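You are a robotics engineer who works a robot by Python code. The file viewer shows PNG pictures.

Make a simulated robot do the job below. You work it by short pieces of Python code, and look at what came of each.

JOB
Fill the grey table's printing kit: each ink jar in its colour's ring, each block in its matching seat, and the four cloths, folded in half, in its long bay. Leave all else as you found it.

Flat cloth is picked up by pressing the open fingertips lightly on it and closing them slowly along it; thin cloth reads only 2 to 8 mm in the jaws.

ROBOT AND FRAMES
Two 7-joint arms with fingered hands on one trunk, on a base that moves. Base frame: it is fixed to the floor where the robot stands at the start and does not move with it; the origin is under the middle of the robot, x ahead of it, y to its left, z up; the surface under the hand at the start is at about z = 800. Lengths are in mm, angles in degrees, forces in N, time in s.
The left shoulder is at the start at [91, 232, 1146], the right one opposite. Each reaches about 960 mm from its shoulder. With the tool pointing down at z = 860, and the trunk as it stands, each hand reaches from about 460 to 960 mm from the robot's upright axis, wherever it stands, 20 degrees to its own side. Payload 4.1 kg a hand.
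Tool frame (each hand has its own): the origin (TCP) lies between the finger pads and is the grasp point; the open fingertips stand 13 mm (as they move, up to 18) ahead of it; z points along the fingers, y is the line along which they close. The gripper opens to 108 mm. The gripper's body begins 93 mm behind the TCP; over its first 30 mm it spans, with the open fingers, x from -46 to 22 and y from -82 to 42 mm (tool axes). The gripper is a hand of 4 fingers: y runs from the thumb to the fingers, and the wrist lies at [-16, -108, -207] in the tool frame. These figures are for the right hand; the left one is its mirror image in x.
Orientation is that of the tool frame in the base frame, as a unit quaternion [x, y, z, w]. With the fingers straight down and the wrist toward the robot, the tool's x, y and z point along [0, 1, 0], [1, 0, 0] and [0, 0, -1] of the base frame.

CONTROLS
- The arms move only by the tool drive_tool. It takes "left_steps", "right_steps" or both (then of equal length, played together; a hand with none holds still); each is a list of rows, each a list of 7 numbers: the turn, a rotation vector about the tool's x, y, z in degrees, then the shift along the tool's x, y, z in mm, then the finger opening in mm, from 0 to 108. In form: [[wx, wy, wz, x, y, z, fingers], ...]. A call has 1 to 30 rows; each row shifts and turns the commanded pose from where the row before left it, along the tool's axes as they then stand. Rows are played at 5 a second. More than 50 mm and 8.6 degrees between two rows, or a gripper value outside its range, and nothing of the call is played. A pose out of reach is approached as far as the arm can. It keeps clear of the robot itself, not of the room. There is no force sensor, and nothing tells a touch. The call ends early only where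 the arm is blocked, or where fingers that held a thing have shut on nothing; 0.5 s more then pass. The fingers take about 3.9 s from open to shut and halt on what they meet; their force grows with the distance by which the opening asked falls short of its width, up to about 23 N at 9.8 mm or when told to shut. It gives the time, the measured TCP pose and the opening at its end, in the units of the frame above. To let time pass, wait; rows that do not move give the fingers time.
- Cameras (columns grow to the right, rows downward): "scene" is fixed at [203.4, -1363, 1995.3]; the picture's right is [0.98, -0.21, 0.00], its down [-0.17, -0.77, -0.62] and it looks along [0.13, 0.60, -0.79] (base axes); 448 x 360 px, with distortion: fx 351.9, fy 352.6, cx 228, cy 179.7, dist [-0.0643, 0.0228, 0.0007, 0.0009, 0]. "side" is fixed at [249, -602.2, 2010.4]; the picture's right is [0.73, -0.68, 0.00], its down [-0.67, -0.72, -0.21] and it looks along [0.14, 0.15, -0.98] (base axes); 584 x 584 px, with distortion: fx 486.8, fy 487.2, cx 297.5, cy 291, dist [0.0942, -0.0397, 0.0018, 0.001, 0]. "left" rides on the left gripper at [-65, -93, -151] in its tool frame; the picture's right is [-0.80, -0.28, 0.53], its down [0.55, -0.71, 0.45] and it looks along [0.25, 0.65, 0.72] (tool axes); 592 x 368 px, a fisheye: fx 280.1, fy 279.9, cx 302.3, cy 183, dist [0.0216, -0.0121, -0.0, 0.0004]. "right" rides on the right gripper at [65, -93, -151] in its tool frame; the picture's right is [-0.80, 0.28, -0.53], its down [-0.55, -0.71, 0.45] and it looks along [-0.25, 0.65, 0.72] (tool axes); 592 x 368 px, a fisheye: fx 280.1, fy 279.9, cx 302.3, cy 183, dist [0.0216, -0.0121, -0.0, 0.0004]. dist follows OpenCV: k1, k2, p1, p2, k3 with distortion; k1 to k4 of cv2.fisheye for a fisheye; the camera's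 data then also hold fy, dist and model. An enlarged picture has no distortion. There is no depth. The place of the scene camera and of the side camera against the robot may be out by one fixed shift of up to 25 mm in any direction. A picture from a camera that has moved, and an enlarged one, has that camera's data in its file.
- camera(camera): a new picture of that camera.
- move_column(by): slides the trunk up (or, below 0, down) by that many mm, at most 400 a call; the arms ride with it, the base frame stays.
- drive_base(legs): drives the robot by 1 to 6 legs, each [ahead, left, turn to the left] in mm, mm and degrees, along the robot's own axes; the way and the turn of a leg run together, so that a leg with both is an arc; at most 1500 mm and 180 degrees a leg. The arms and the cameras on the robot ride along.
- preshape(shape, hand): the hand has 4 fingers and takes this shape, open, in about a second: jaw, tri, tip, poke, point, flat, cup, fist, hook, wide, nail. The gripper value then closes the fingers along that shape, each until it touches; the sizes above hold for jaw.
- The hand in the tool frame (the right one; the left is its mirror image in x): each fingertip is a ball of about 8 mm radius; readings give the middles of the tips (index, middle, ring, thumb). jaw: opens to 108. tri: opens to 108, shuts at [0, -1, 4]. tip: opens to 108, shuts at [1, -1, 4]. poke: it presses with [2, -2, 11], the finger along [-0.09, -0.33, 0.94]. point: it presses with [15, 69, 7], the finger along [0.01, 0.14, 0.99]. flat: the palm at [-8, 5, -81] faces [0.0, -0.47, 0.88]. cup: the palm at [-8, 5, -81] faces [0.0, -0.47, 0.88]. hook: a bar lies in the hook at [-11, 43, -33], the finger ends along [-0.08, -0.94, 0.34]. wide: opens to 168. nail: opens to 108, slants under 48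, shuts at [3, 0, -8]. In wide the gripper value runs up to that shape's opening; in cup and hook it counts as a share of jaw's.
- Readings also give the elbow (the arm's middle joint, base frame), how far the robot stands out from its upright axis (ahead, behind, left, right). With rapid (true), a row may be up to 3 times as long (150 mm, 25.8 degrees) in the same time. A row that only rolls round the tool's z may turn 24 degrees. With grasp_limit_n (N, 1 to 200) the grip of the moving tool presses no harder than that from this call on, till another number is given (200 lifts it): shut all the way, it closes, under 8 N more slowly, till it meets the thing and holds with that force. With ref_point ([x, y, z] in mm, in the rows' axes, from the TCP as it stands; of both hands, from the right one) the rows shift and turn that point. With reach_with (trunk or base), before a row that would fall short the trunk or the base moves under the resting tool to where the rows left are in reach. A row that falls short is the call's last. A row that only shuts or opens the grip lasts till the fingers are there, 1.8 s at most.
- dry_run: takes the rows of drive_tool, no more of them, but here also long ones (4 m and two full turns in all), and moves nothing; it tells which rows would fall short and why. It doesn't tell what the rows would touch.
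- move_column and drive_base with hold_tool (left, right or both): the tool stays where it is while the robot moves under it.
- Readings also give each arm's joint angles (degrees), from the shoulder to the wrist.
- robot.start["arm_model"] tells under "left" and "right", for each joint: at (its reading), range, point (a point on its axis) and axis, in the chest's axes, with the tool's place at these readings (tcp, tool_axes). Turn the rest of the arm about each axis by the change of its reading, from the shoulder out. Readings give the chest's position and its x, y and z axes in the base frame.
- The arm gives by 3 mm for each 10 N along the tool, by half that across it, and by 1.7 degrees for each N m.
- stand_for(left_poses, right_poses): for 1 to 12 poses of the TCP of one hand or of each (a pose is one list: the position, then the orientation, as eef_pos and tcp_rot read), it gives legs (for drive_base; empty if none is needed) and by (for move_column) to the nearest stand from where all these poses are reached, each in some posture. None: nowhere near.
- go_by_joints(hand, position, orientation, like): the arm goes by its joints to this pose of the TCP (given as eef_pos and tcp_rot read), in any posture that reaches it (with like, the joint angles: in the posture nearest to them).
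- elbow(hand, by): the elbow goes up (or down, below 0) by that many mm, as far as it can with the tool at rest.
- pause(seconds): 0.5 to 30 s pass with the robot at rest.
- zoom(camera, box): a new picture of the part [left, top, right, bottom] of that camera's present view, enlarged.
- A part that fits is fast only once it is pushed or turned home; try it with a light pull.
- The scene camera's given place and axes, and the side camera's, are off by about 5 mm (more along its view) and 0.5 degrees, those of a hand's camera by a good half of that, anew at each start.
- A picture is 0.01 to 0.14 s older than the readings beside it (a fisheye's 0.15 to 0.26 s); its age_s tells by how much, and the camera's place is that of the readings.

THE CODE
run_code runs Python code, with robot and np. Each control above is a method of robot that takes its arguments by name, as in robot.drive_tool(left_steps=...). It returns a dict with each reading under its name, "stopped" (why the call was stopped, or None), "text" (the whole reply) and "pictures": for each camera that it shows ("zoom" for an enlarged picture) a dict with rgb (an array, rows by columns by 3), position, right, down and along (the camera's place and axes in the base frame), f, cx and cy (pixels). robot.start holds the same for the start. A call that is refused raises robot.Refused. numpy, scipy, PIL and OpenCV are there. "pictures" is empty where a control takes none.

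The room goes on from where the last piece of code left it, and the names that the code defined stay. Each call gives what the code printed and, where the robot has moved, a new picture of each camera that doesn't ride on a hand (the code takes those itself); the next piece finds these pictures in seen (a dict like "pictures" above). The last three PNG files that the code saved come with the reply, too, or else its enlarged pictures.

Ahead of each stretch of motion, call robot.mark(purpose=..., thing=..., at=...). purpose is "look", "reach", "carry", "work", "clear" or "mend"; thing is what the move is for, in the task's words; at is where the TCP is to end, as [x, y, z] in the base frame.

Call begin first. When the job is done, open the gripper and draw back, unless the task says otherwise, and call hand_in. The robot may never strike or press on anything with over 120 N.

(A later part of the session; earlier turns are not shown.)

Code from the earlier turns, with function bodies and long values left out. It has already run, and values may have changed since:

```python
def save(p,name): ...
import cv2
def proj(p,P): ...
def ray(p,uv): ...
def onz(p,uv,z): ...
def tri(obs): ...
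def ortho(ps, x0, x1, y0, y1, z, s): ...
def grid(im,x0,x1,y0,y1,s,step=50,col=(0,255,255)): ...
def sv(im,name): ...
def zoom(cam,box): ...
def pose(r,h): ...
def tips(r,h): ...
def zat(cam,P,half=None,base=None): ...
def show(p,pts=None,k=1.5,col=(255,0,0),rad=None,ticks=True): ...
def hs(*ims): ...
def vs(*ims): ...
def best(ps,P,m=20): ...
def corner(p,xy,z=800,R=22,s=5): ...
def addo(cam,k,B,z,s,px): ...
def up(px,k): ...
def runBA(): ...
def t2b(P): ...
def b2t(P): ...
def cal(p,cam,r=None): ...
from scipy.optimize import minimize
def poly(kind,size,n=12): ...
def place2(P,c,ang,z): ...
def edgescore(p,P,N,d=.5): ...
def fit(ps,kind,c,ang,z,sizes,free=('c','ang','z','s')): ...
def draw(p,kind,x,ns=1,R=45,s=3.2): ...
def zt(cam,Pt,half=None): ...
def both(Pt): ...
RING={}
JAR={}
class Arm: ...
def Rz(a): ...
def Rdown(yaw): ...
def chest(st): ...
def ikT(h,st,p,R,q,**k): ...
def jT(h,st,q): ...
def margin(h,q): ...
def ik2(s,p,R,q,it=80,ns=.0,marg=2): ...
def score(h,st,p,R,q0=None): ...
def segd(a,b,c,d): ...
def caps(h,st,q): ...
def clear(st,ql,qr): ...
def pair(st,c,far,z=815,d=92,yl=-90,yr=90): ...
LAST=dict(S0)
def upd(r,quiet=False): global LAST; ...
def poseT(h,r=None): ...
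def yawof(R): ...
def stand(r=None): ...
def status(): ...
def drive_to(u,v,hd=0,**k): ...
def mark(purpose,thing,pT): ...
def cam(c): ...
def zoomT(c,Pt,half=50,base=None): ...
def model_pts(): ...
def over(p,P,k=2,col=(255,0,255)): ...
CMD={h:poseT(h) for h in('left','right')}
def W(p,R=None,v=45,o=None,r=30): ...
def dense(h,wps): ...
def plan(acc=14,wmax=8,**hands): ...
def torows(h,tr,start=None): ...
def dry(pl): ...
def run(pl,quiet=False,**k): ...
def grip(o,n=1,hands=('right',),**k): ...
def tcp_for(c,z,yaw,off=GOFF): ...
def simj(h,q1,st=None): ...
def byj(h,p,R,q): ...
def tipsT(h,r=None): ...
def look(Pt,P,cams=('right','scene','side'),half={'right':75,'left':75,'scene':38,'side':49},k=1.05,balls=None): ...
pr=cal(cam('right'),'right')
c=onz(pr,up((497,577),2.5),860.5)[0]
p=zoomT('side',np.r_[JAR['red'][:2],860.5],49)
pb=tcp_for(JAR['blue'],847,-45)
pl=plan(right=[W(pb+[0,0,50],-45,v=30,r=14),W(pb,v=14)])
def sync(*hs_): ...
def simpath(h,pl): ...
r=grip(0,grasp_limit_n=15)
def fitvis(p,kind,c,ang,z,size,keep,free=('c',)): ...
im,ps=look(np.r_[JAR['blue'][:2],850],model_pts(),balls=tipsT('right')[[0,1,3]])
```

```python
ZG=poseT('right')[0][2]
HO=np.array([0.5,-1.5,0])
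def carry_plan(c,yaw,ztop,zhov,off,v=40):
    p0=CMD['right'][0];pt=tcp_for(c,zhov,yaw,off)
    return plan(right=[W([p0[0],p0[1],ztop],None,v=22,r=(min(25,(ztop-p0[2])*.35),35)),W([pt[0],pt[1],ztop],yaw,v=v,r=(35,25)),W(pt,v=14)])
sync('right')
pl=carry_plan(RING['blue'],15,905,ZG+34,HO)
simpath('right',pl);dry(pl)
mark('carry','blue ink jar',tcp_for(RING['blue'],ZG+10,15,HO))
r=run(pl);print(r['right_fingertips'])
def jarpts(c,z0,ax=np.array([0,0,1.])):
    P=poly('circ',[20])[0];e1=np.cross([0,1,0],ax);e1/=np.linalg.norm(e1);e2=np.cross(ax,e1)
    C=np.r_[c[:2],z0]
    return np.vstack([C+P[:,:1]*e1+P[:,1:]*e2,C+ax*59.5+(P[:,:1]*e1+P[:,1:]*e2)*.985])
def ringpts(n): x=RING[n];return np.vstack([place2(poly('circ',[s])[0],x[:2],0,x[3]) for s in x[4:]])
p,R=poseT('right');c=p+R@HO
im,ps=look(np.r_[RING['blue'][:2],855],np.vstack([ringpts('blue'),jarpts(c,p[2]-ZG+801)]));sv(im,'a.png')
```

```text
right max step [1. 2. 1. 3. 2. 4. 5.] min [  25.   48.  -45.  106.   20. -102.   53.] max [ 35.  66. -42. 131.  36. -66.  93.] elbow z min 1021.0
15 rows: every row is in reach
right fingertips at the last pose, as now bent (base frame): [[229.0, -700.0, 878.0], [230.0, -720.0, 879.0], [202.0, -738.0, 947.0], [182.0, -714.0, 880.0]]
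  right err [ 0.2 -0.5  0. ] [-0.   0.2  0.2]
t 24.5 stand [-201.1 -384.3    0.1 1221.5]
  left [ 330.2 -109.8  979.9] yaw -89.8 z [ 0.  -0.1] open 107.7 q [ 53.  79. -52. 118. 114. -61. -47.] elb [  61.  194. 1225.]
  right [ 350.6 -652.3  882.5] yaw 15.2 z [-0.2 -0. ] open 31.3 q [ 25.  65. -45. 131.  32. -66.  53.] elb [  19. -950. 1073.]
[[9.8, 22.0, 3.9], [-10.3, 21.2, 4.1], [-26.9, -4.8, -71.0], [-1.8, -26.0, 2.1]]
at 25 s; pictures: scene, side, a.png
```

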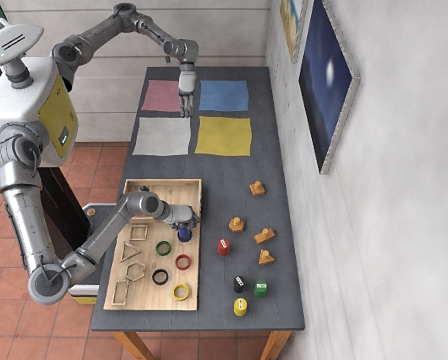

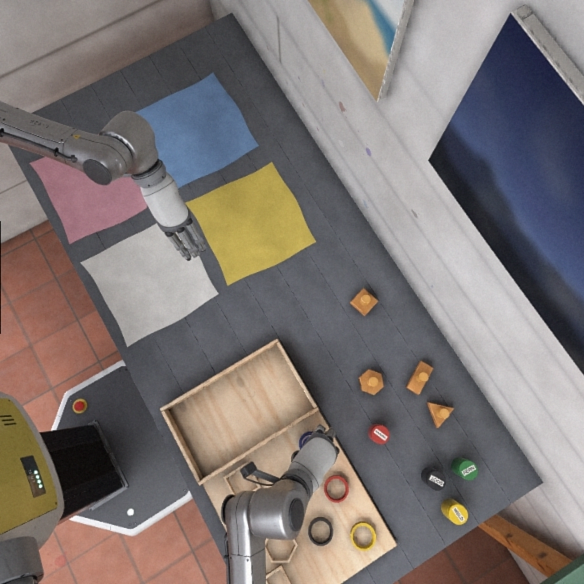

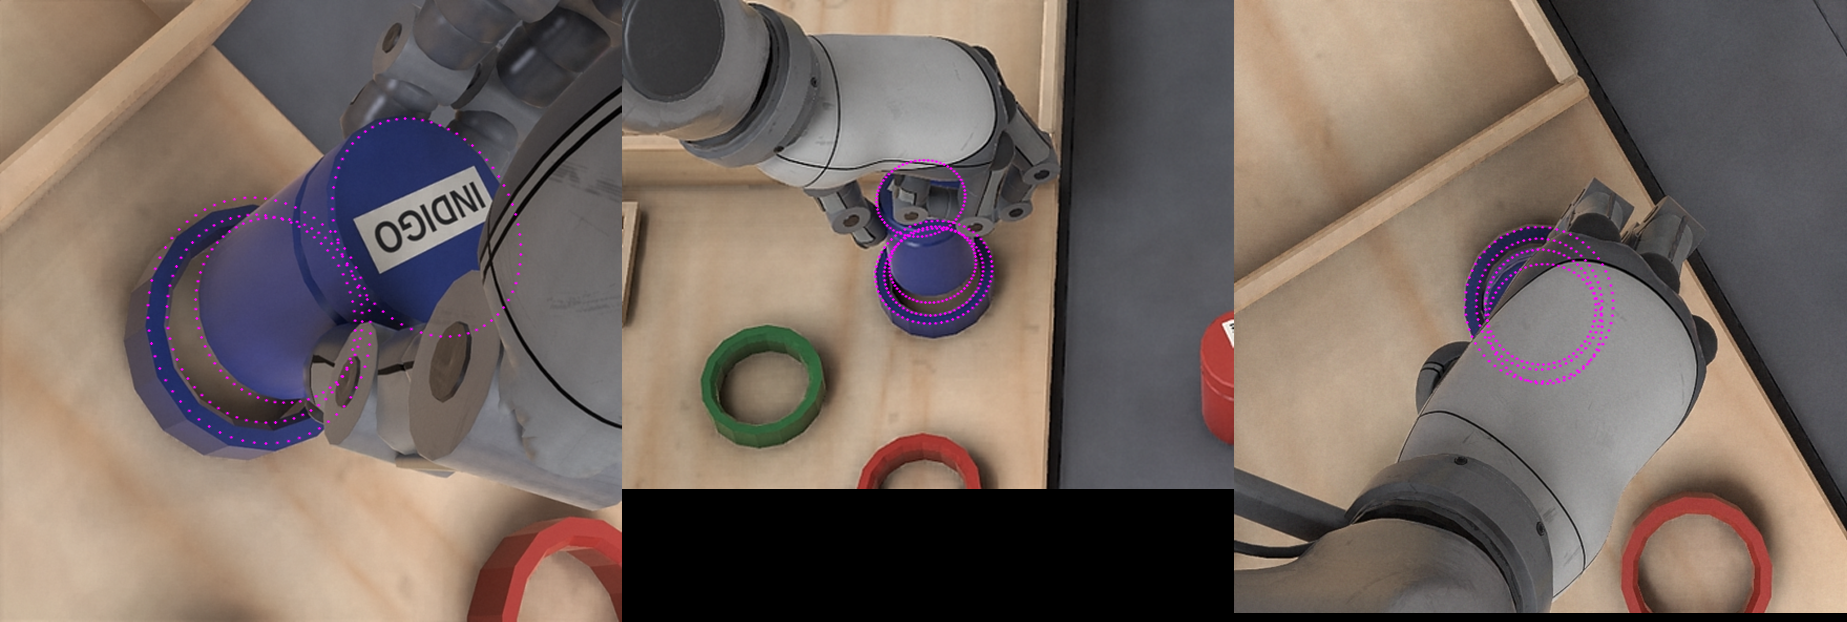

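```python
def facing(p,c,lim=0.):
    d=p['position'][:2]-np.array(c[:2]);d/=np.linalg.norm(d)
    return lambda P:((P[:,:2]-c[:2])@d)/np.linalg.norm(P[:,:2]-c[:2],axis=1)>lim
def sector(c,a0,a1):
    return lambda P:((np.degrees(np.arctan2(P[:,1]-c[1],P[:,0]-c[0]))-a0)%360)<(a1-a0)
zb=p[2]-ZG+801;rc=RING['blue'][:2]
fr=fitvis(ps['right'],'circ',rc,0,827.6,[22.9],sector(rc,70,215));fr2=fitvis(ps['right'],'circ',rc,0,827.6,[27.1],sector(rc,60,215))
fj=fitvis(ps['right'],'circ',c[:2],0,zb,[20],sector(c,80,200))
fs=fitvis(ps['scene'],'circ',c[:2],0,zb,[20],sector(c,200,350))
print('ring',rc,'hand sees',fr,fr2,'jar model',c,'hand',fj,'scene',fs)
p2=zoomT('scene',np.r_[rc,840],20)
sv(hs(over(ps['right'],np.vstack([place2(poly('circ',[22.9])[0],fr,0,827.6),place2(poly('circ',[27.1])[0],fr2,0,827.6),place2(poly('circ',[20])[0],fj,0,zb)]),1.5),over(p2,place2(poly('circ',[20])[0],fs,0,zb),2)),'a.png')
```

```text
ring [ 348.8 -651.7] hand sees [ 347.3 -652.4] [ 347.5 -652.7] jar model [ 349.  -652.2  882.5] hand [ 349.9 -652.2] scene [ 348.5 -648.8]
at 25 s; pictures: a.png
```

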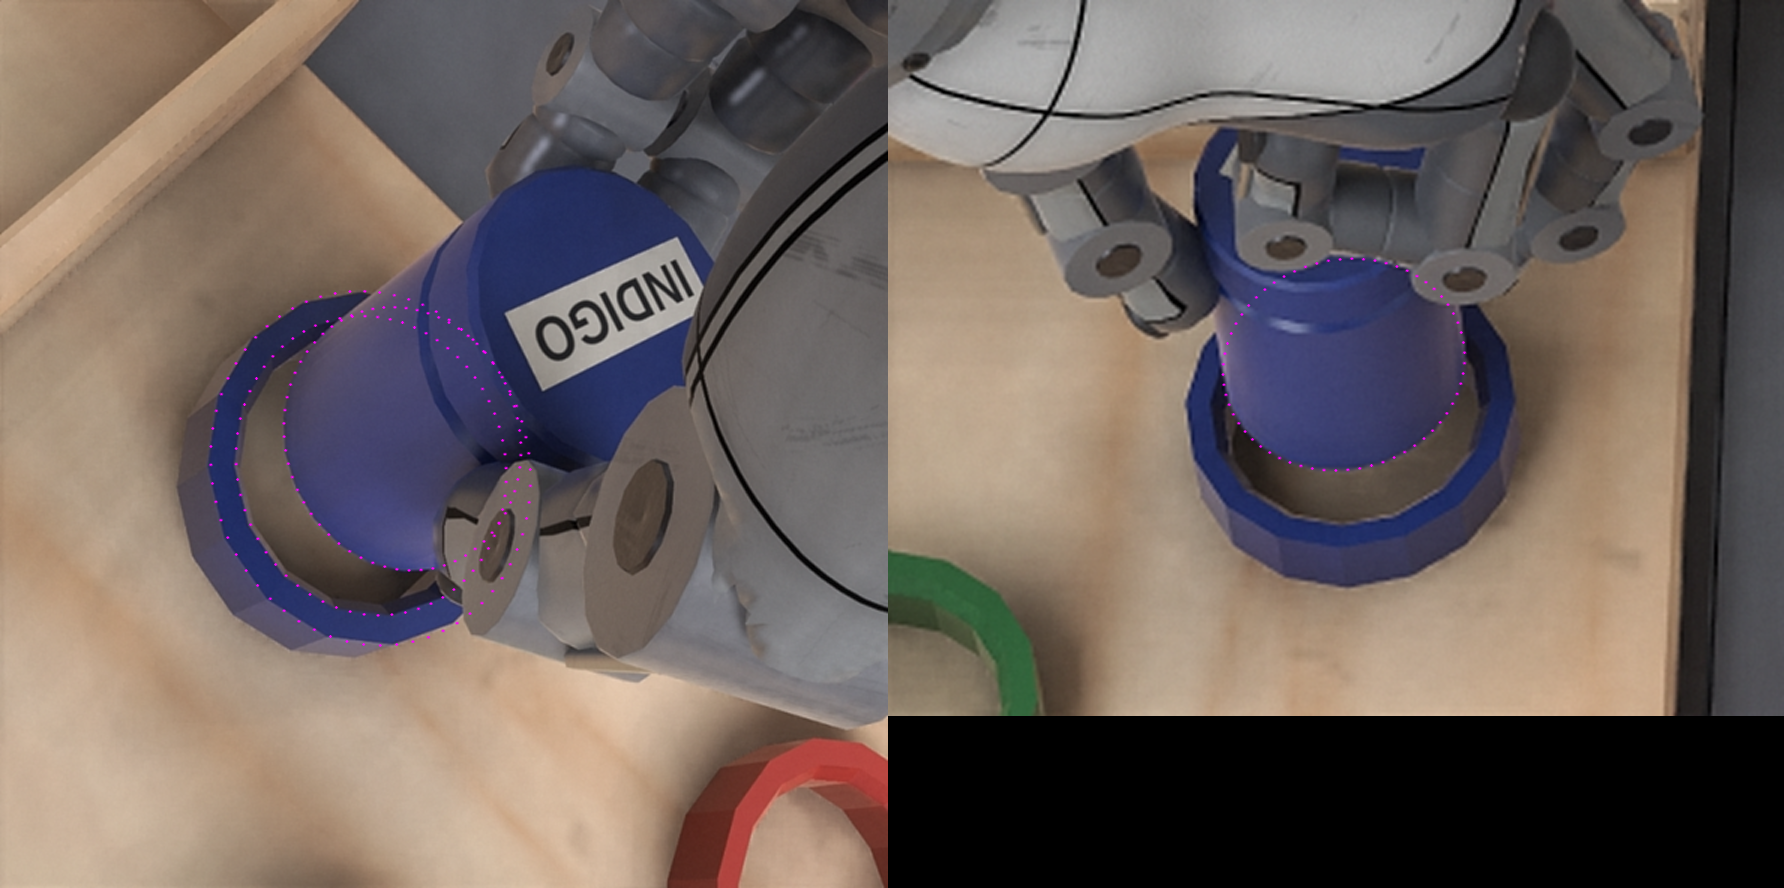

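```python
def setdown(thing,dxy,z,o,purpose='carry'):
    sync('right');p0=CMD['right'][0];pt=np.r_[p0[:2]+dxy,z]
    mark(purpose,thing,pt)
    r=run(plan(right=[W([pt[0],pt[1],p0[2]-4],v=8,r=2),W(pt,v=8)]),quiet=True)
    p,R=poseT('right');print('set: err',p-pt,'open',r['right_opening'],r['right_fingertips'])
    return r
def release(thing,o):
    mark('clear',thing,CMD['right'][0]+[0,0,45]);r=grip(o,quiet=True);print('open',r['right_opening'])
def reach_plan(pt,yaw,ztop,o=None,vd=14):
    p0=CMD['right'][0]
    return plan(right=[W([p0[0],p0[1],ztop],None,v=22,r=(12,30)),W([pt[0],pt[1],ztop],yaw,r=(35,18),o=o),W(pt,v=vd)])
r=setdown('blue ink jar',[-.5,-1.1],ZG+9.5,62)
release('blue ink jar',62)
GOFF=np.array([0,-1.,0])
sync('right');pb=tcp_for(JAR['red'],846,0,GOFF)
pl=reach_plan(pb,0,905);simpath('right',pl);dry(pl)
mark('reach','red ink jar',pb);r=run(pl)
JAR['blue']=np.r_[RING['blue'][:2],0,870.5,19.7]
im,ps=look(np.r_[JAR['red'][:2],850],model_pts(),balls=tipsT('right')[[0,1,3]],half={'right':75,'scene':50,'side':60});sv(im,'a.png')
```

```text
set: err [-0.5 -0.2  2.1] open 31.6 [[9.8, 22.0, 3.9], [-10.3, 21.2, 4.1], [-26.9, -4.8, -71.0], [-1.8, -26.0, 2.1]]
open 61.0
right max step [3. 2. 1. 7. 3. 2. 0.] min [ 23.  54. -46. 100.  30. -68.  52.] max [ 38.  66. -44. 130.  39. -62.  53.] elbow z min 1052.0
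12 rows: every row is in reach
right fingertips at the last pose, as now bent (base frame): [[376.0, -795.0, 841.0], [372.0, -814.0, 842.0], [323.0, -822.0, 906.0], [298.0, -793.0, 843.0]]
  right err [ 0.5 -0.1 -0.1] [-0.   0.2 -0.1]
t 30.2 stand [-201.1 -384.3    0.1 1222.1]
  left [ 330.2 -109.6  979.9] yaw -89.8 z [ 0.  -0.1] open 107.7 q [ 53.  79. -52. 118. 114. -61. -47.] elb [  61.  195. 1225.]
  right [ 494.6 -709.8  845.9] yaw -0.1 z [-0.2 -0. ] open 61.0 q [ 35.  54. -46. 101.  34. -63.  52.] elb [  88. -898. 1051.]
at 30 s; pictures: scene, side, a.png
```

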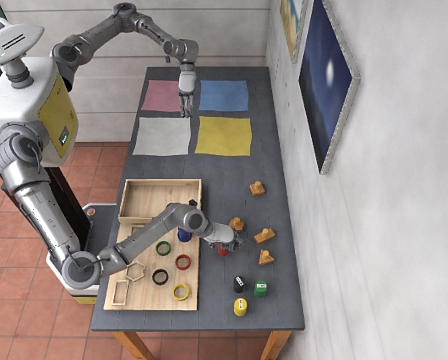

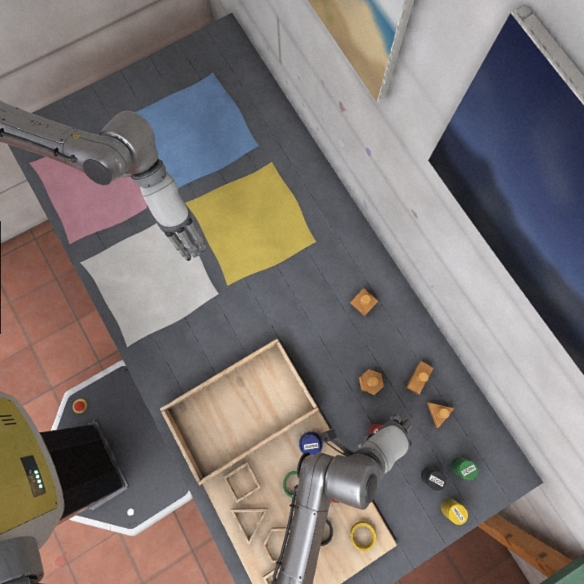

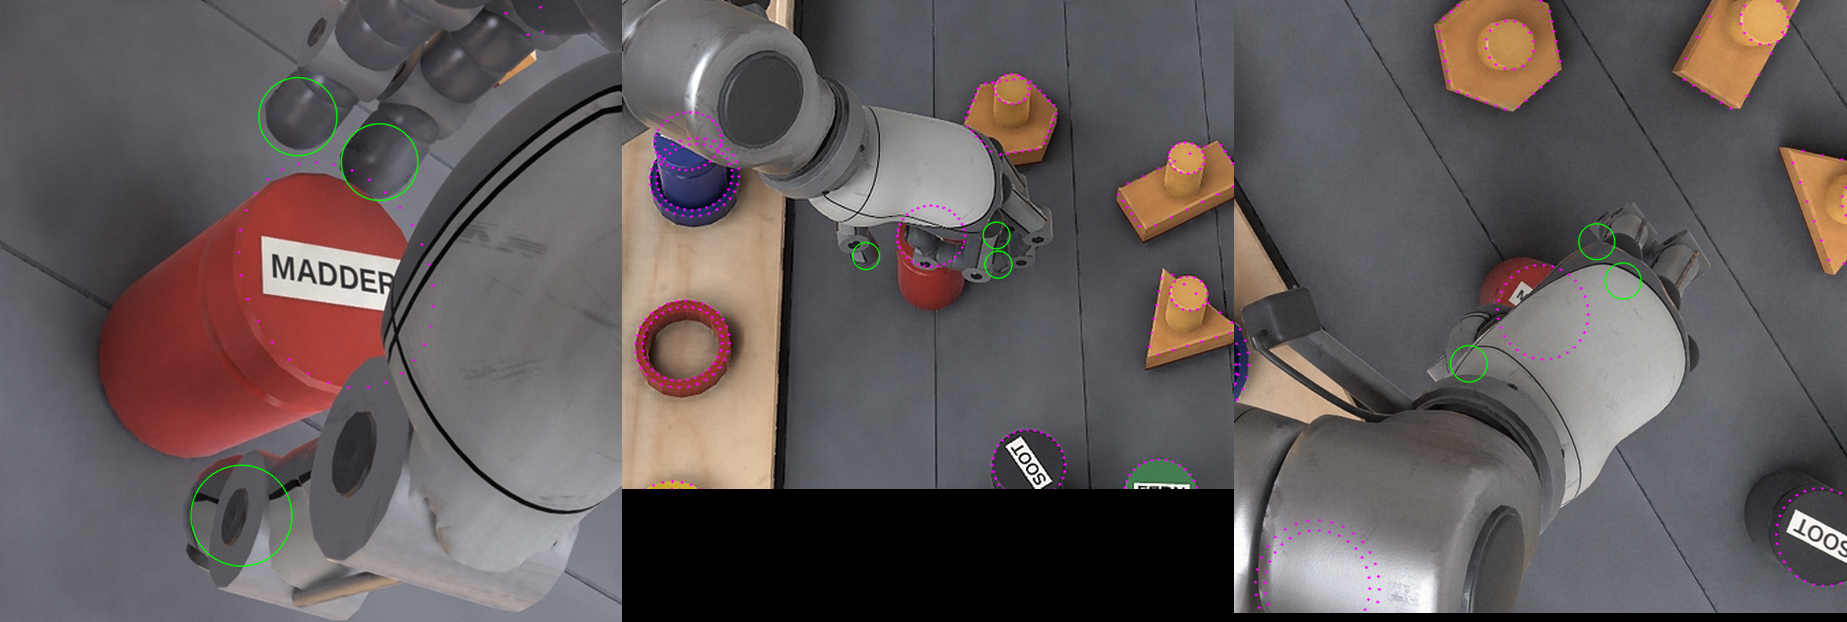

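```python
DM=np.array([-.7,-.9])
def jar_carry(n,yaw,ztop):
    global ZG
    sync('right');r=grip(0,grasp_limit_n=15,quiet=True);print('grip',r['right_opening'],r['right_fingertips'])
    assert 26<r['right_opening']<42
    sync('right');ZG=CMD['right'][0][2]
    pl=carry_plan(RING[n][:2]+DM,yaw,ztop,ZG+34,HO);simpath('right',pl)
    d=dry(pl);assert 'every row' in d['text']
    mark('carry',n+' ink jar',tcp_for(RING[n],ZG+11.5,yaw,HO));r=run(pl);print(r['right_fingertips'])
    return jar_check(n)
def jar_check(n):
    p,R=poseT('right');c=p+R@HO;yaw=yawof(R);zb=p[2]-ZG+801+2.5;rc=RING[n][:2]
    im,ps=look(np.r_[rc,850],np.zeros((0,3)),cams=('right','scene'),half={'right':75,'scene':22})
    a=yaw-15
    fr=fitvis(ps['right'],'circ',rc+DM,0,827.6,[22.9],sector(rc,70+a,215+a));fr2=fitvis(ps['right'],'circ',rc+DM,0,827.6,[27.1],sector(rc,60+a,215+a))
    fj=fitvis(ps['right'],'circ',c[:2],0,zb,[20],sector(c,80+a,200+a));fs=fitvis(ps['scene'],'circ',c[:2]-DM,0,zb,[20],sector(c,200,350))
    print('ring(hand)-model',fr-rc,fr2-rc,'| jar-ring: hand',fj-(fr+fr2)/2,'scene',fs-rc)
    C=lambda r_,c_,z_:place2(poly('circ',[r_])[0],c_,0,z_)
    sv(hs(over(ps['right'],np.vstack([C(22.9,fr,827.6),C(27.1,fr2,827.6),C(20,fj,zb)]),1.3),over(ps['scene'],np.vstack([C(20,fs,zb),ringpts(n)]),2)),'a.png')
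    return fj-(fr+fr2)/2,fs-rc
e1,e2=jar_carry('red',12,900)
```

```text
grip 31.9 [[10.2, 22.9, 5.7], [-10.0, 23.9, 4.1], [-27.6, -7.2, -65.7], [-1.1, -26.6, 3.2]]
right max step [5. 5. 2. 5. 2. 4. 1.] min [ 16.  54. -46. 101.  34. -66.  47.] max [ 37.  77. -37. 125.  43. -52.  52.] elbow z min 1055.0
10 rows: every row is in reach
right fingertips at the last pose, as now bent (base frame): [[207.0, -809.0, 875.0], [209.0, -829.0, 876.0], [176.0, -846.0, 946.0], [159.0, -821.0, 877.0]]
  right err [-0.3 -0.2 -0.6] [-0.   0.2  0.1]
t 34.6 stand [-201.1 -384.3    0.1 1222.4]
  left [ 330.4 -110.1  979.9] yaw -89.8 z [ 0.  -0.1] open 107.7 q [ 53.  79. -52. 118. 114. -61. -47.] elb [  61.  194. 1225.]
  right [ 349.7 -762.4  879.4] yaw 12.1 z [-0.2 -0. ] open 31.6 q [ 16.  76. -37. 125.  40. -52.  48.] elb [ -40. -987. 1128.]
[[10.3, 20.6, 3.8], [-8.6, 23.7, 4.6], [-27.5, -3.7, -70.8], [-1.1, -26.6, 3.2]]
ring(hand)-model [-1.  -1.8] [-0.8 -1.9] | jar-ring: hand [ 1.  -0.8] scene [ 0.5 -0.3]
at 35 s; pictures: scene, side, a.png
```

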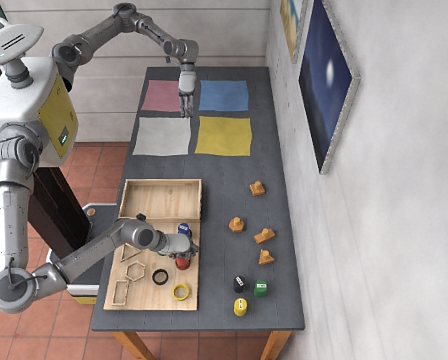

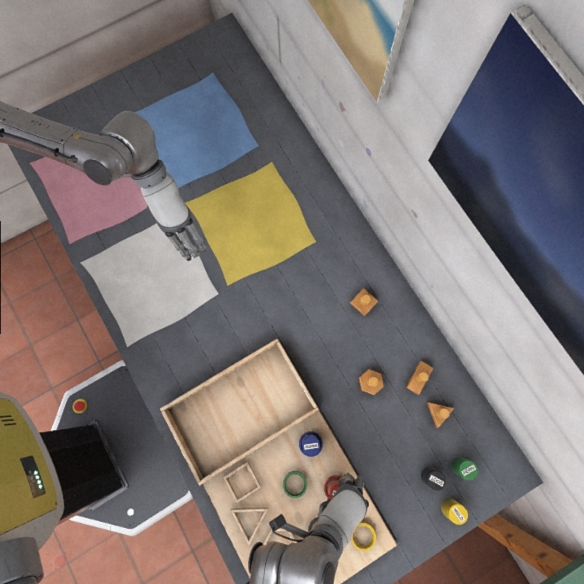

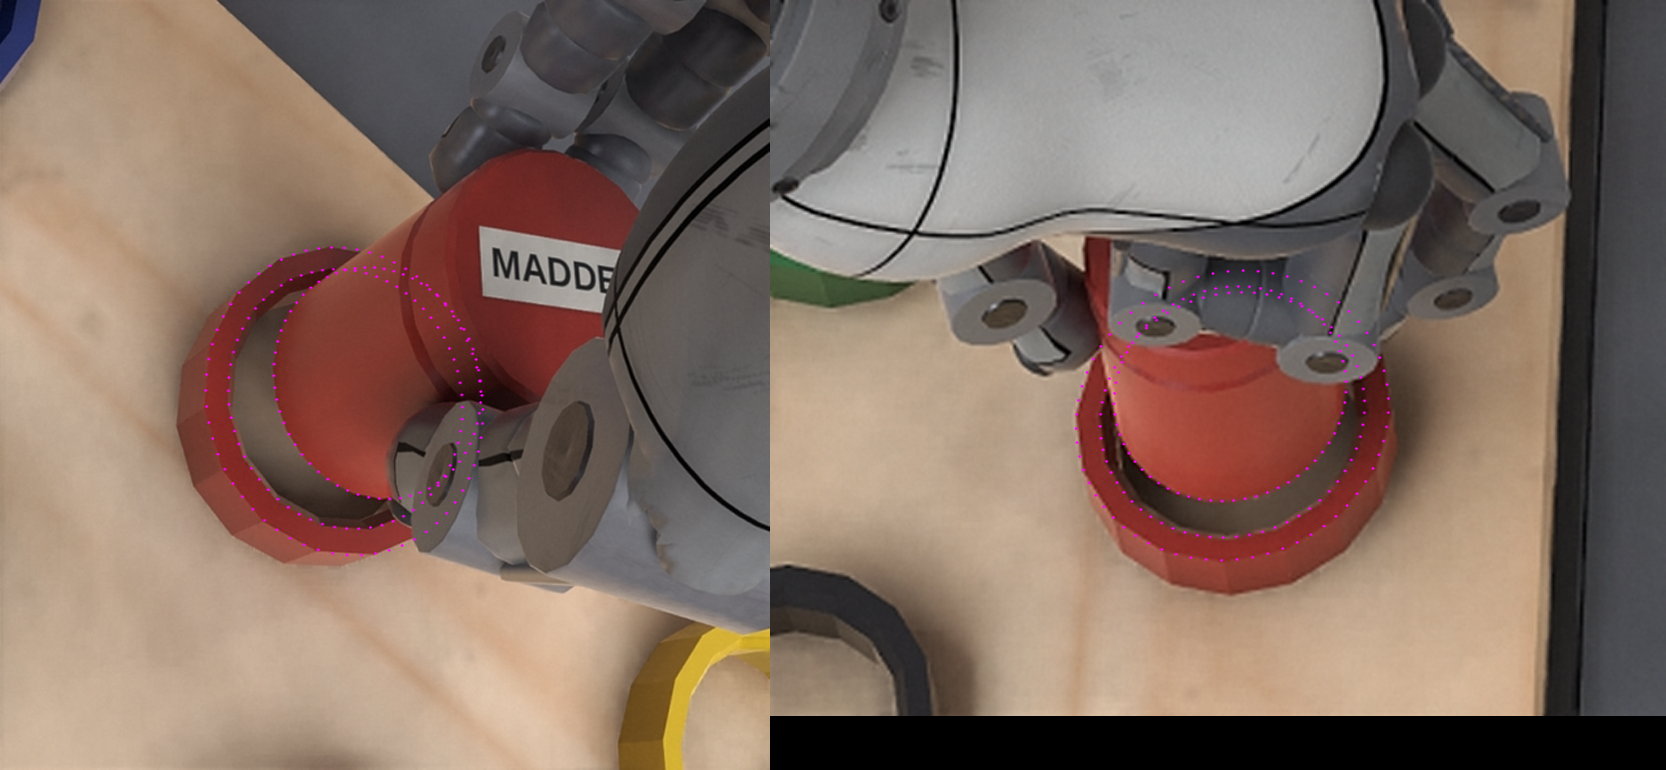

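```python
def jar_put_and_next(n,e,nxt,yaw,o=62,z=846,ztop=905,thing=None,c=None,off=None):
    r=setdown(n+' ink jar',-np.array(e),ZG+11,o)
    release(n+' ink jar',62);JAR[n]=np.r_[RING[n][:2],0,872,19.7]
    sync('right');c=JAR[nxt] if c is None else c;pb=tcp_for(c[:2]+DM,z,yaw,GOFF if off is None else off)
    pl=reach_plan(pb,yaw,ztop,o=o);simpath('right',pl);d=dry(pl);assert 'every row' in d['text']
    mark('reach',thing or nxt+' ink jar',pb);r=run(pl)
    im,ps=look(np.r_[c[:2],850],model_pts(),balls=tipsT('right')[[0,1,3]],half={'right':75,'scene':50,'side':60});sv(im,'a.png')
jar_put_and_next('red',(e1+e2)/2,'black',25)
sv_=CMD['right']
for yaw in(0,20,40,60):
    print(yaw);simpath('right',carry_plan(RING['black'][:2],yaw,905,880,HO))
```

```text
set: err [ 0.1 -0.6  0.8] open 31.6 [[10.3, 20.6, 3.8], [-8.6, 23.7, 4.6], [-27.5, -3.7, -70.8], [-1.1, -26.6, 3.2]]
open 62.1
right max step [ 6.  4.  2. 11.  8.  2. 12.] min [ 15.  59. -47.  71.  37. -52. -13.] max [ 47.  78. -38. 125.  82. -46.  48.] elbow z min 1113.0
13 rows: every row is in reach
right fingertips at the last pose, as now bent (base frame): [[395.0, -926.0, 842.0], [398.0, -944.0, 843.0], [357.0, -972.0, 906.0], [321.0, -956.0, 843.0]]
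  right err [ 0.1 -0.4  0.5] [ 0.2  0.1 -0.1]
t 40.5 stand [-201.1 -384.3    0.1 1222.1]
  left [ 330.1 -110.   980. ] yaw -89.8 z [ 0.  -0.1] open 107.7 q [ 53.  79. -52. 118. 114. -61. -47.] elb [  61.  195. 1225.]
  right [ 546.2 -849.2  846.5] yaw 24.9 z [-0.1  0.2] open 62.4 q [ 44.  59. -45.  73.  80. -47. -12.] elb [ 110. -911. 1108.]
0
right max step [ 8.  5.  3. 10.  8.  2. 12.] min [ -3.  59. -45.  71.  28. -51. -13.] max [ 46.  90. -29. 132.  81. -45.  67.] elbow z min 1111.0
20
right max step [8. 5. 3. 9. 6. 4. 7.] min [ -2.  59. -45.  71.  44. -51. -13.] max [ 46.  95. -31. 129.  81. -30.  41.] elbow z min 1111.0
40
right max step [6. 5. 1. 8. 3. 5. 2.] min [  8.  59. -45.  71.  79. -51. -13.] max [ 46.  97. -36. 125.  84. -27.  -3.] elbow z min 1111.0
60
right max step [5. 4. 2. 7. 5. 2. 6.] min [ 12.  59. -45.  71.  80. -51. -43.] max [ 46.  92. -31. 118. 109. -41.  -9.] elbow z min 1112.0
at 40 s; pictures: scene, side, a.png
```

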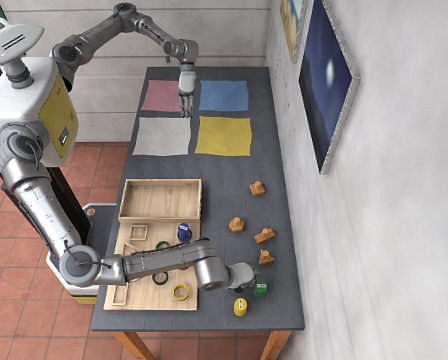

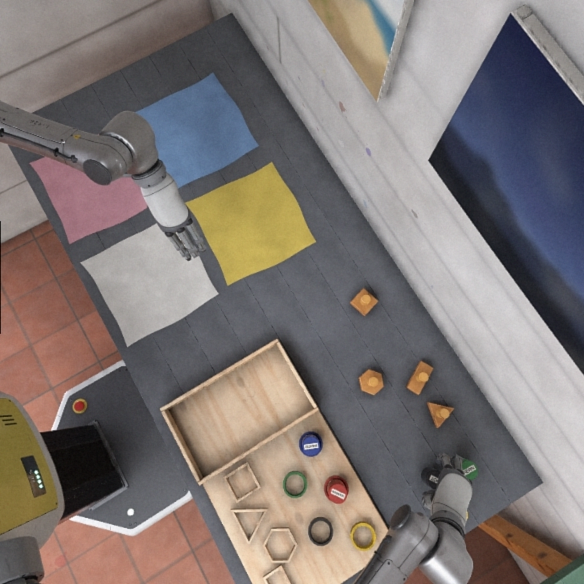

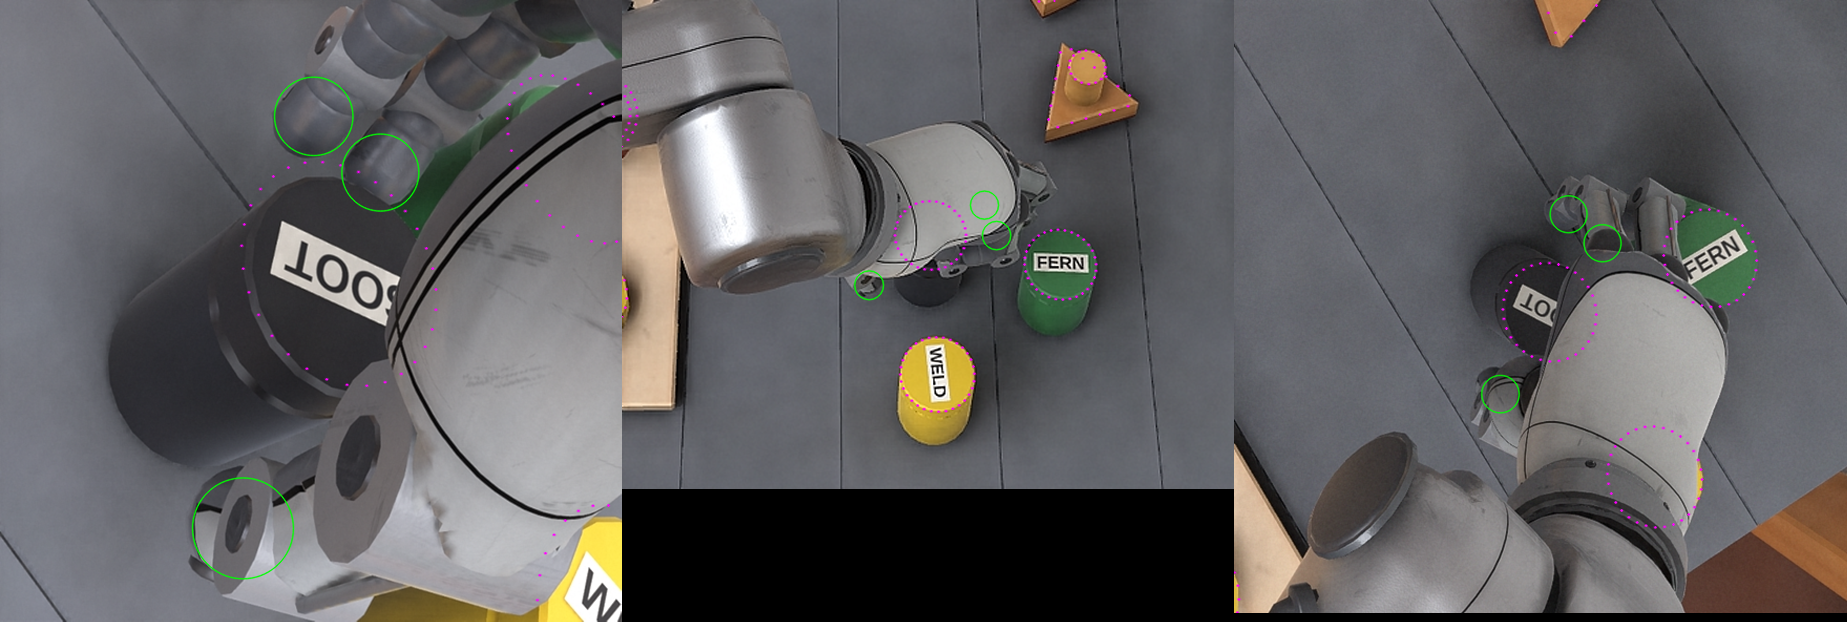

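```python
DM=np.array([-.9,-1.6])
e1,e2=jar_carry('black',25,905)
```

```text
grip 32.4 [[9.1, 21.4, 3.9], [-10.2, 23.3, 4.5], [-27.0, -6.8, -64.6], [-2.3, -25.6, 2.8]]
right max step [7. 5. 2. 9. 5. 4. 6.] min [  0.  59. -45.  71.  51. -51. -13.] max [ 46.  96. -33. 128.  81. -27.  32.] elbow z min 1112.0
13 rows: every row is in reach
right fingertips at the last pose, as now bent (base frame): [[118.0, -843.0, 875.0], [125.0, -861.0, 875.0], [98.0, -885.0, 944.0], [75.0, -864.0, 876.0]]
  right err [ 0.4 -0.1 -0.8] [ 0.2  0.1 -0.1]
t 45.5 stand [-201.1 -384.3    0.1 1221.2]
  left [ 330.2 -110.3  980. ] yaw -89.8 z [ 0.  -0.1] open 107.7 q [ 53.  79. -52. 118. 114. -61. -47.] elb [  62.  194. 1224.]
  right [ 275.4 -817.8  879.4] yaw 24.9 z [-0.1  0.2] open 32.9 q [ -0.  94. -33. 128.  49. -27.  34.] elb [ -102. -1008.  1233.]
[[9.6, 20.7, 4.2], [-10.2, 23.3, 4.5], [-26.6, -5.3, -70.5], [-2.3, -25.6, 2.8]]
ring(hand)-model [-0.9 -3.6] [-0.3 -1.8] | jar-ring: hand [ 1.1 -0.9] scene [ 1.4 -0.6]
at 45 s; pictures: scene, side, a.png
```

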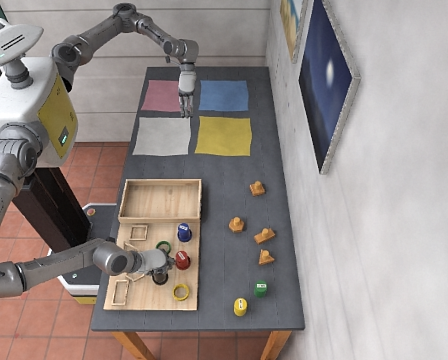

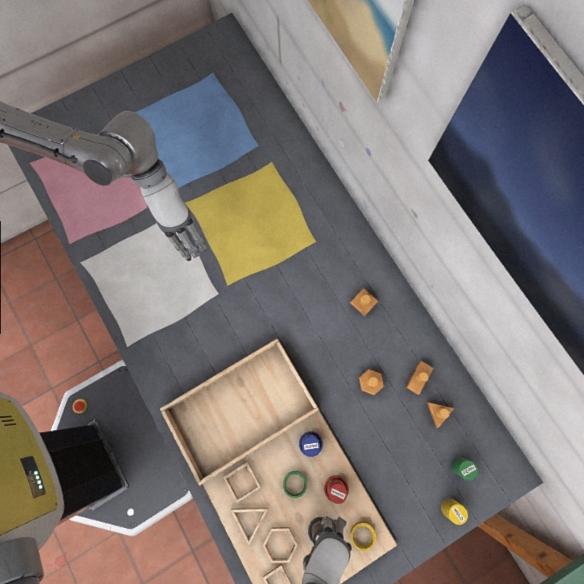

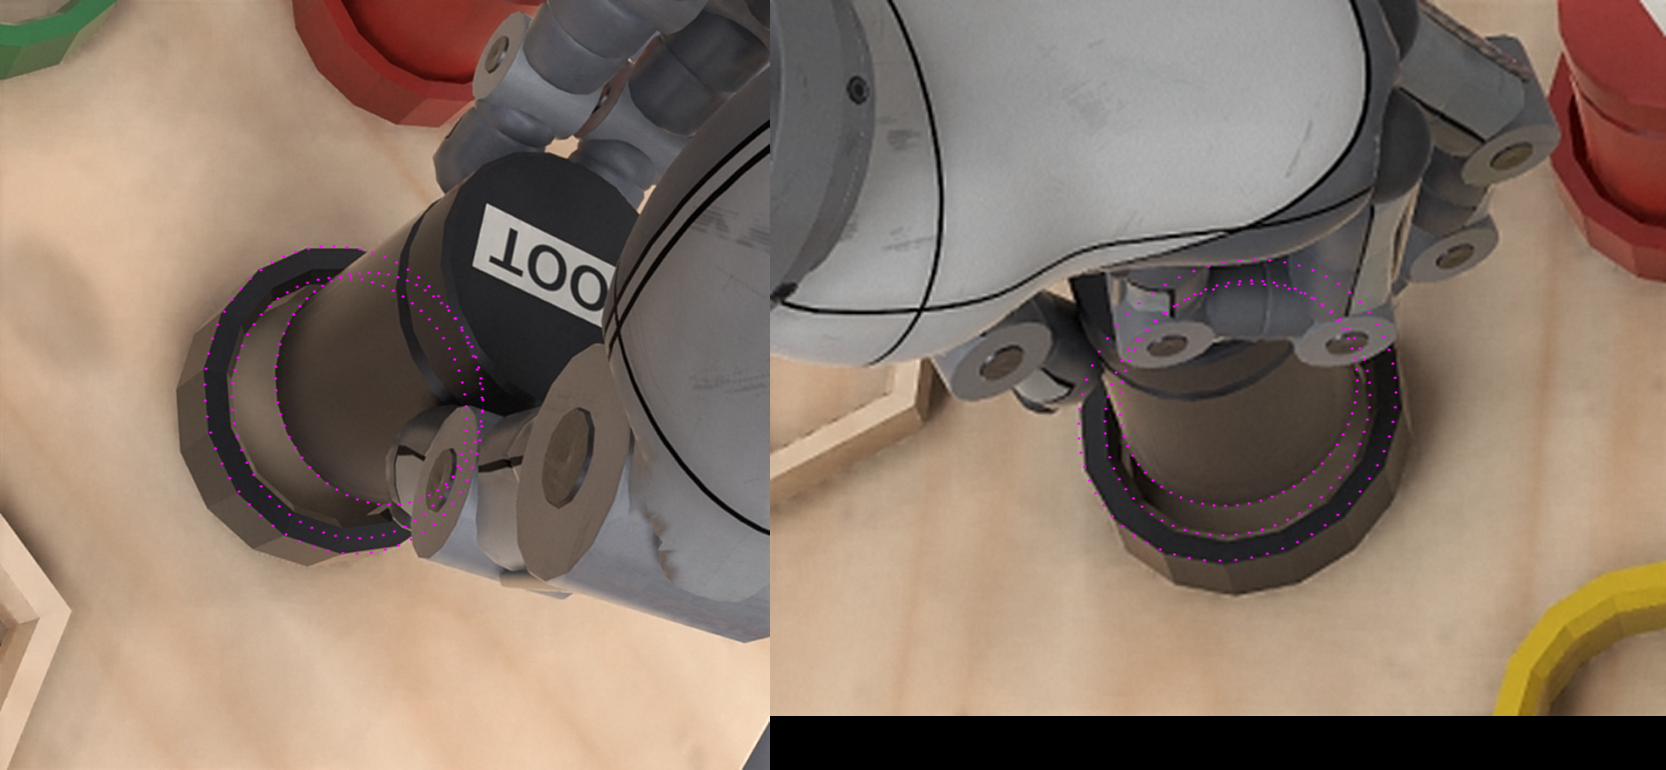

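```python
jar_put_and_next('black',[1.1,-.9],'yellow',0,ztop=910)
```

```text
set: err [-0.2  0.4  0.6] open 32.7 [[9.6, 20.7, 4.2], [-10.2, 23.3, 4.5], [-26.6, -5.3, -70.5], [-2.3, -26.7, 2.7]]
open 61.0
right max step [6. 5. 1. 9. 4. 5. 2.] min [ -1.  60. -44.  68.  47. -50.  16.] max [ 43.  98. -33. 129.  65. -27.  33.] elbow z min 1102.0
16 rows: every row is in reach
right fingertips at the last pose, as now bent (base frame): [[383.0, -1017.0, 844.0], [380.0, -1035.0, 844.0], [331.0, -1044.0, 908.0], [305.0, -1015.0, 844.0]]
  right err [0.1 1.  1.6] [0.  0.  0.2]
t 52.5 stand [-201.1 -384.3    0.1 1222.3]
  left [ 330.1 -110.   980. ] yaw -89.8 z [ 0.  -0.1] open 107.7 q [ 53.  79. -52. 118. 114. -61. -47.] elb [  61.  195. 1226.]
  right [ 547.4 -925.4  847.6] yaw 0.2 z [0. 0.] open 61.3 q [ 41.  61. -44.  70.  63. -46.  17.] elb [  96. -920. 1103.]
at 53 s; pictures: scene, side, a.png
```

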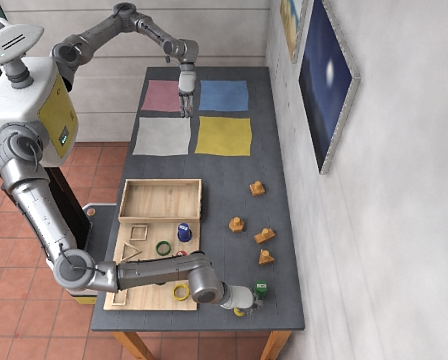

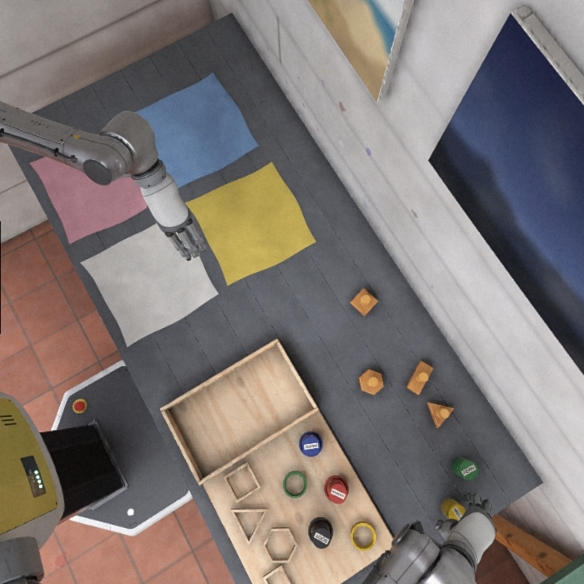

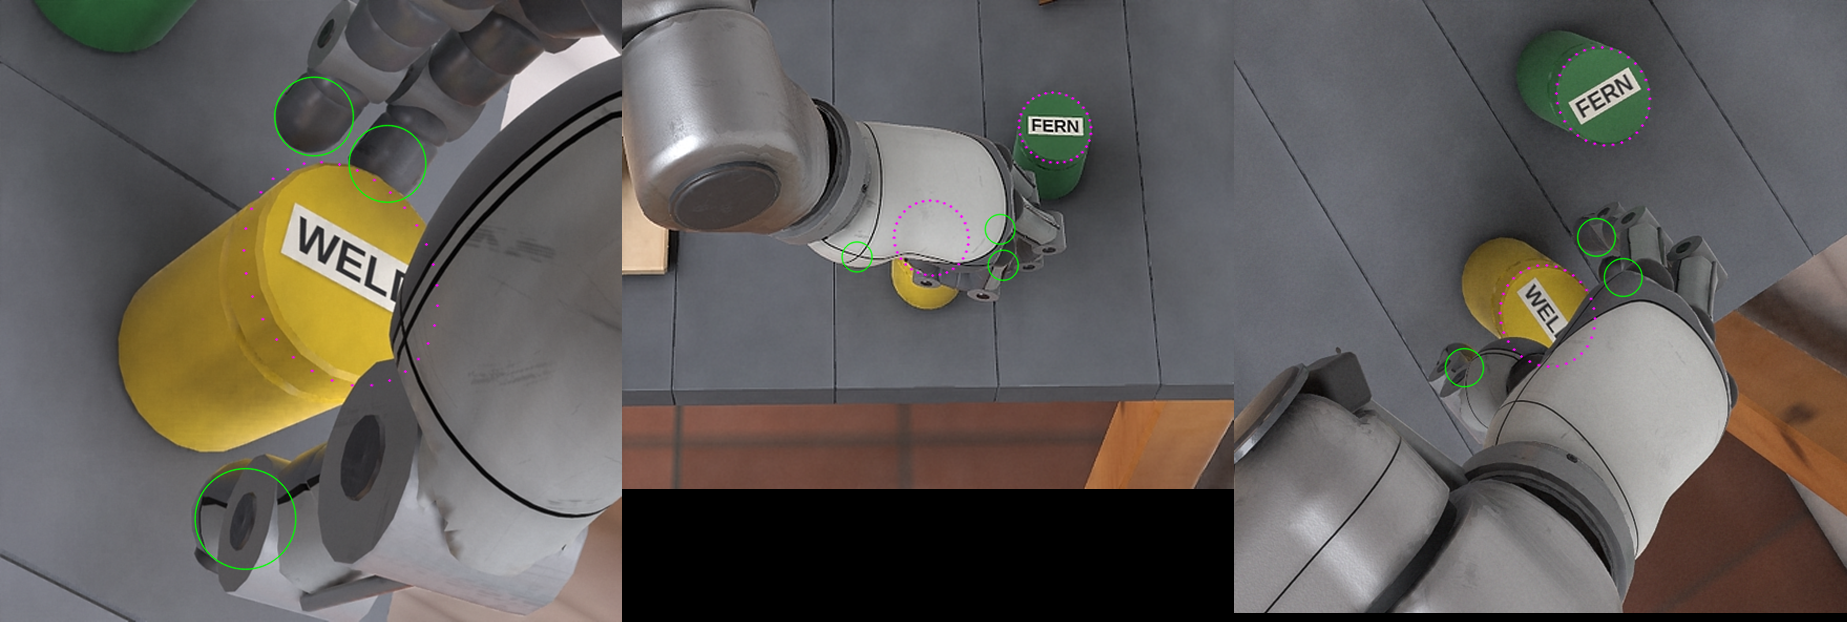

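```python
HO=np.array([0.9,-0.9,0]);DM=np.array([-.7,-1.6])
e1,e2=jar_carry('yellow',5,900)
```

```text
grip 32.1 [[9.9, 21.7, 4.8], [-10.1, 22.7, 3.4], [-27.3, -6.7, -65.9], [-2.1, -27.1, 3.0]]
right max step [6. 4. 2. 9. 3. 2. 5.] min [  9.  60. -44.  69.  48. -49.  16.] max [ 42.  86. -33. 117.  64. -40.  44.] elbow z min 1107.0
11 rows: every row is in reach
right fingertips at the last pose, as now bent (base frame): [[183.0, -919.0, 877.0], [183.0, -939.0, 877.0], [151.0, -952.0, 947.0], [134.0, -925.0, 878.0]]
  right err [ 0.2  0.4 -0.8] [ 0.1 -0.2 -0.3]
t 57.3 stand [-201.1 -384.3    0.1 1221.7]
  left [ 330.3 -110.5  980. ] yaw -89.8 z [ 0.  -0.1] open 107.7 q [ 53.  79. -52. 118. 114. -61. -47.] elb [  61.  194. 1225.]
  right [ 349.9 -872.7  881. ] yaw 4.7 z [0.2 0.1] open 30.0 q [  9.  86. -33. 117.  47. -40.  46.] elb [  -74. -1003.  1182.]
[[10.5, 20.1, 3.5], [-8.7, 21.6, 4.5], [-27.0, -5.5, -70.7], [-2.1, -27.1, 3.0]]
ring(hand)-model [-0.1 -2.4] [-0.1 -2.6] | jar-ring: hand [-1.3 -0.7] scene [-1.3 -0.3]
at 57 s; pictures: scene, side, a.png
```

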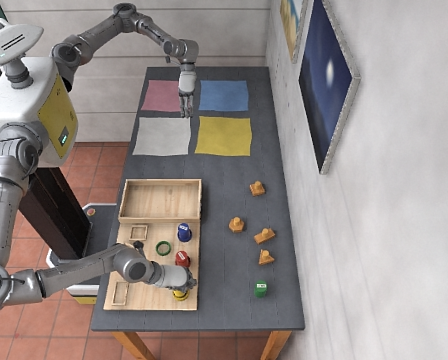

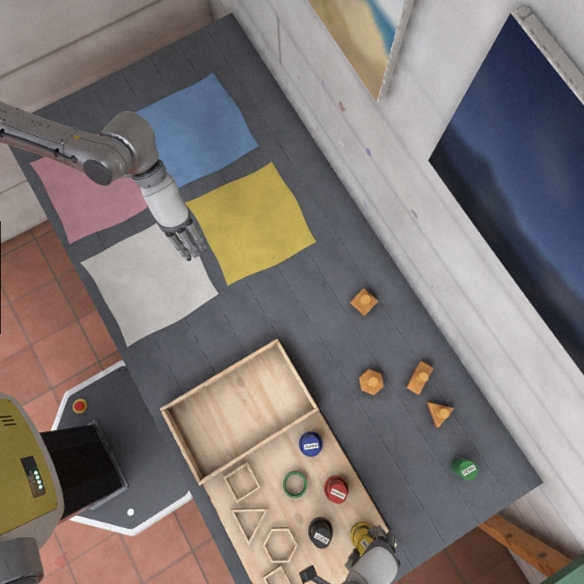

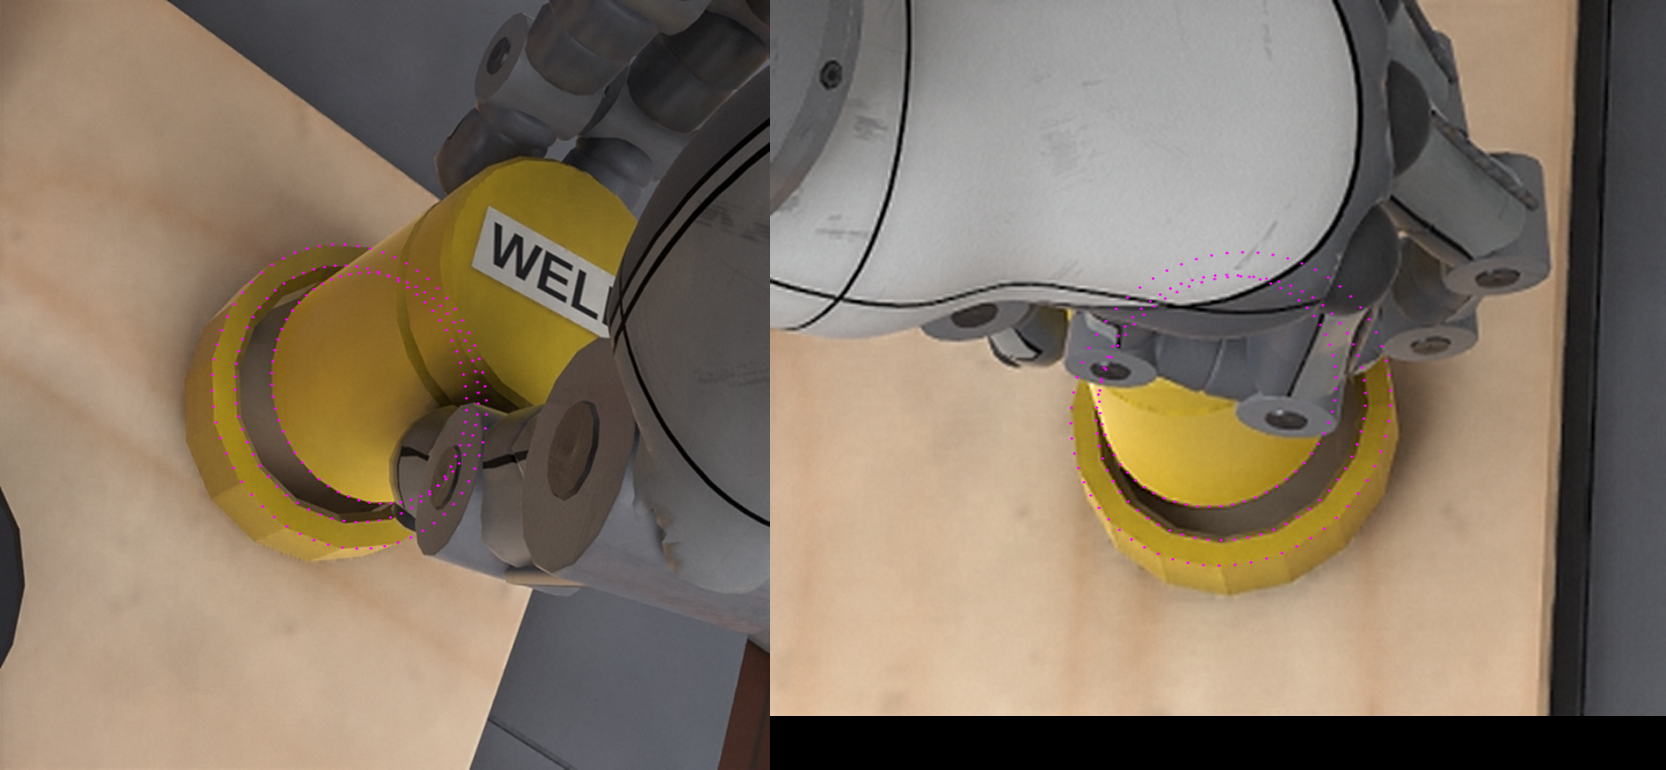

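```python
jar_put_and_next('yellow',(e1+e2)/2,'green',-10,ztop=905)
for yaw in(20,40,55):
    print(yaw);simpath('right',carry_plan(RING['green'][:2],yaw,935,880,HO))
```

```text
set: err [ 0.2 -0.3  1.3] open 30.0 [[10.5, 20.1, 3.5], [-8.7, 21.6, 4.5], [-27.0, -5.5, -70.7], [-2.1, -27.1, 3.0]]
open 62.1
right max step [ 7.  6.  2. 10.  3.  4.  2.] min [  8.  47. -48.  55.  44. -56.  30.] max [ 52.  86. -34. 117.  52. -40.  46.] elbow z min 1091.0
14 rows: every row is in reach
right fingertips at the last pose, as now bent (base frame): [[462.0, -981.0, 842.0], [457.0, -998.0, 842.0], [407.0, -998.0, 906.0], [386.0, -965.0, 843.0]]
  right err [-0.   0.3 -0.1] [-0.4  0.2  0.4]
t 63.5 stand [-201.1 -384.3    0.1 1222.4]
  left [ 330.3 -109.7  979.8] yaw -89.8 z [ 0.  -0.1] open 107.7 q [ 53.  79. -52. 118. 114. -61. -47.] elb [  61.  195. 1226.]
  right [ 617.  -866.7  845.9] yaw -9.6 z [-0.2 -0.4] open 62.4 q [ 50.  48. -46.  58.  50. -50.  31.] elb [ 163. -851. 1089.]
20
right max step [ 5.  4.  1. 10.  3.  2.  3.] min [  8.  48. -46.  56.  33. -60.  30.] max [ 53.  83. -34. 140.  53. -50.  50.] elbow z min 1094.0
40
right max step [ 5.  4.  1. 10.  3.  3.  2.] min [ 12.  48. -46.  56.  50. -59.  21.] max [ 53.  87. -35. 137.  61. -42.  32.] elbow z min 1094.0
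55
right max step [ 5.  4.  1. 10.  3.  2.  5.] min [ 17.  48. -46.  56.  50. -58.  -6.] max [ 53.  87. -35. 133.  82. -41.  32.] elbow z min 1094.0
at 64 s; pictures: scene, side, a.png
```

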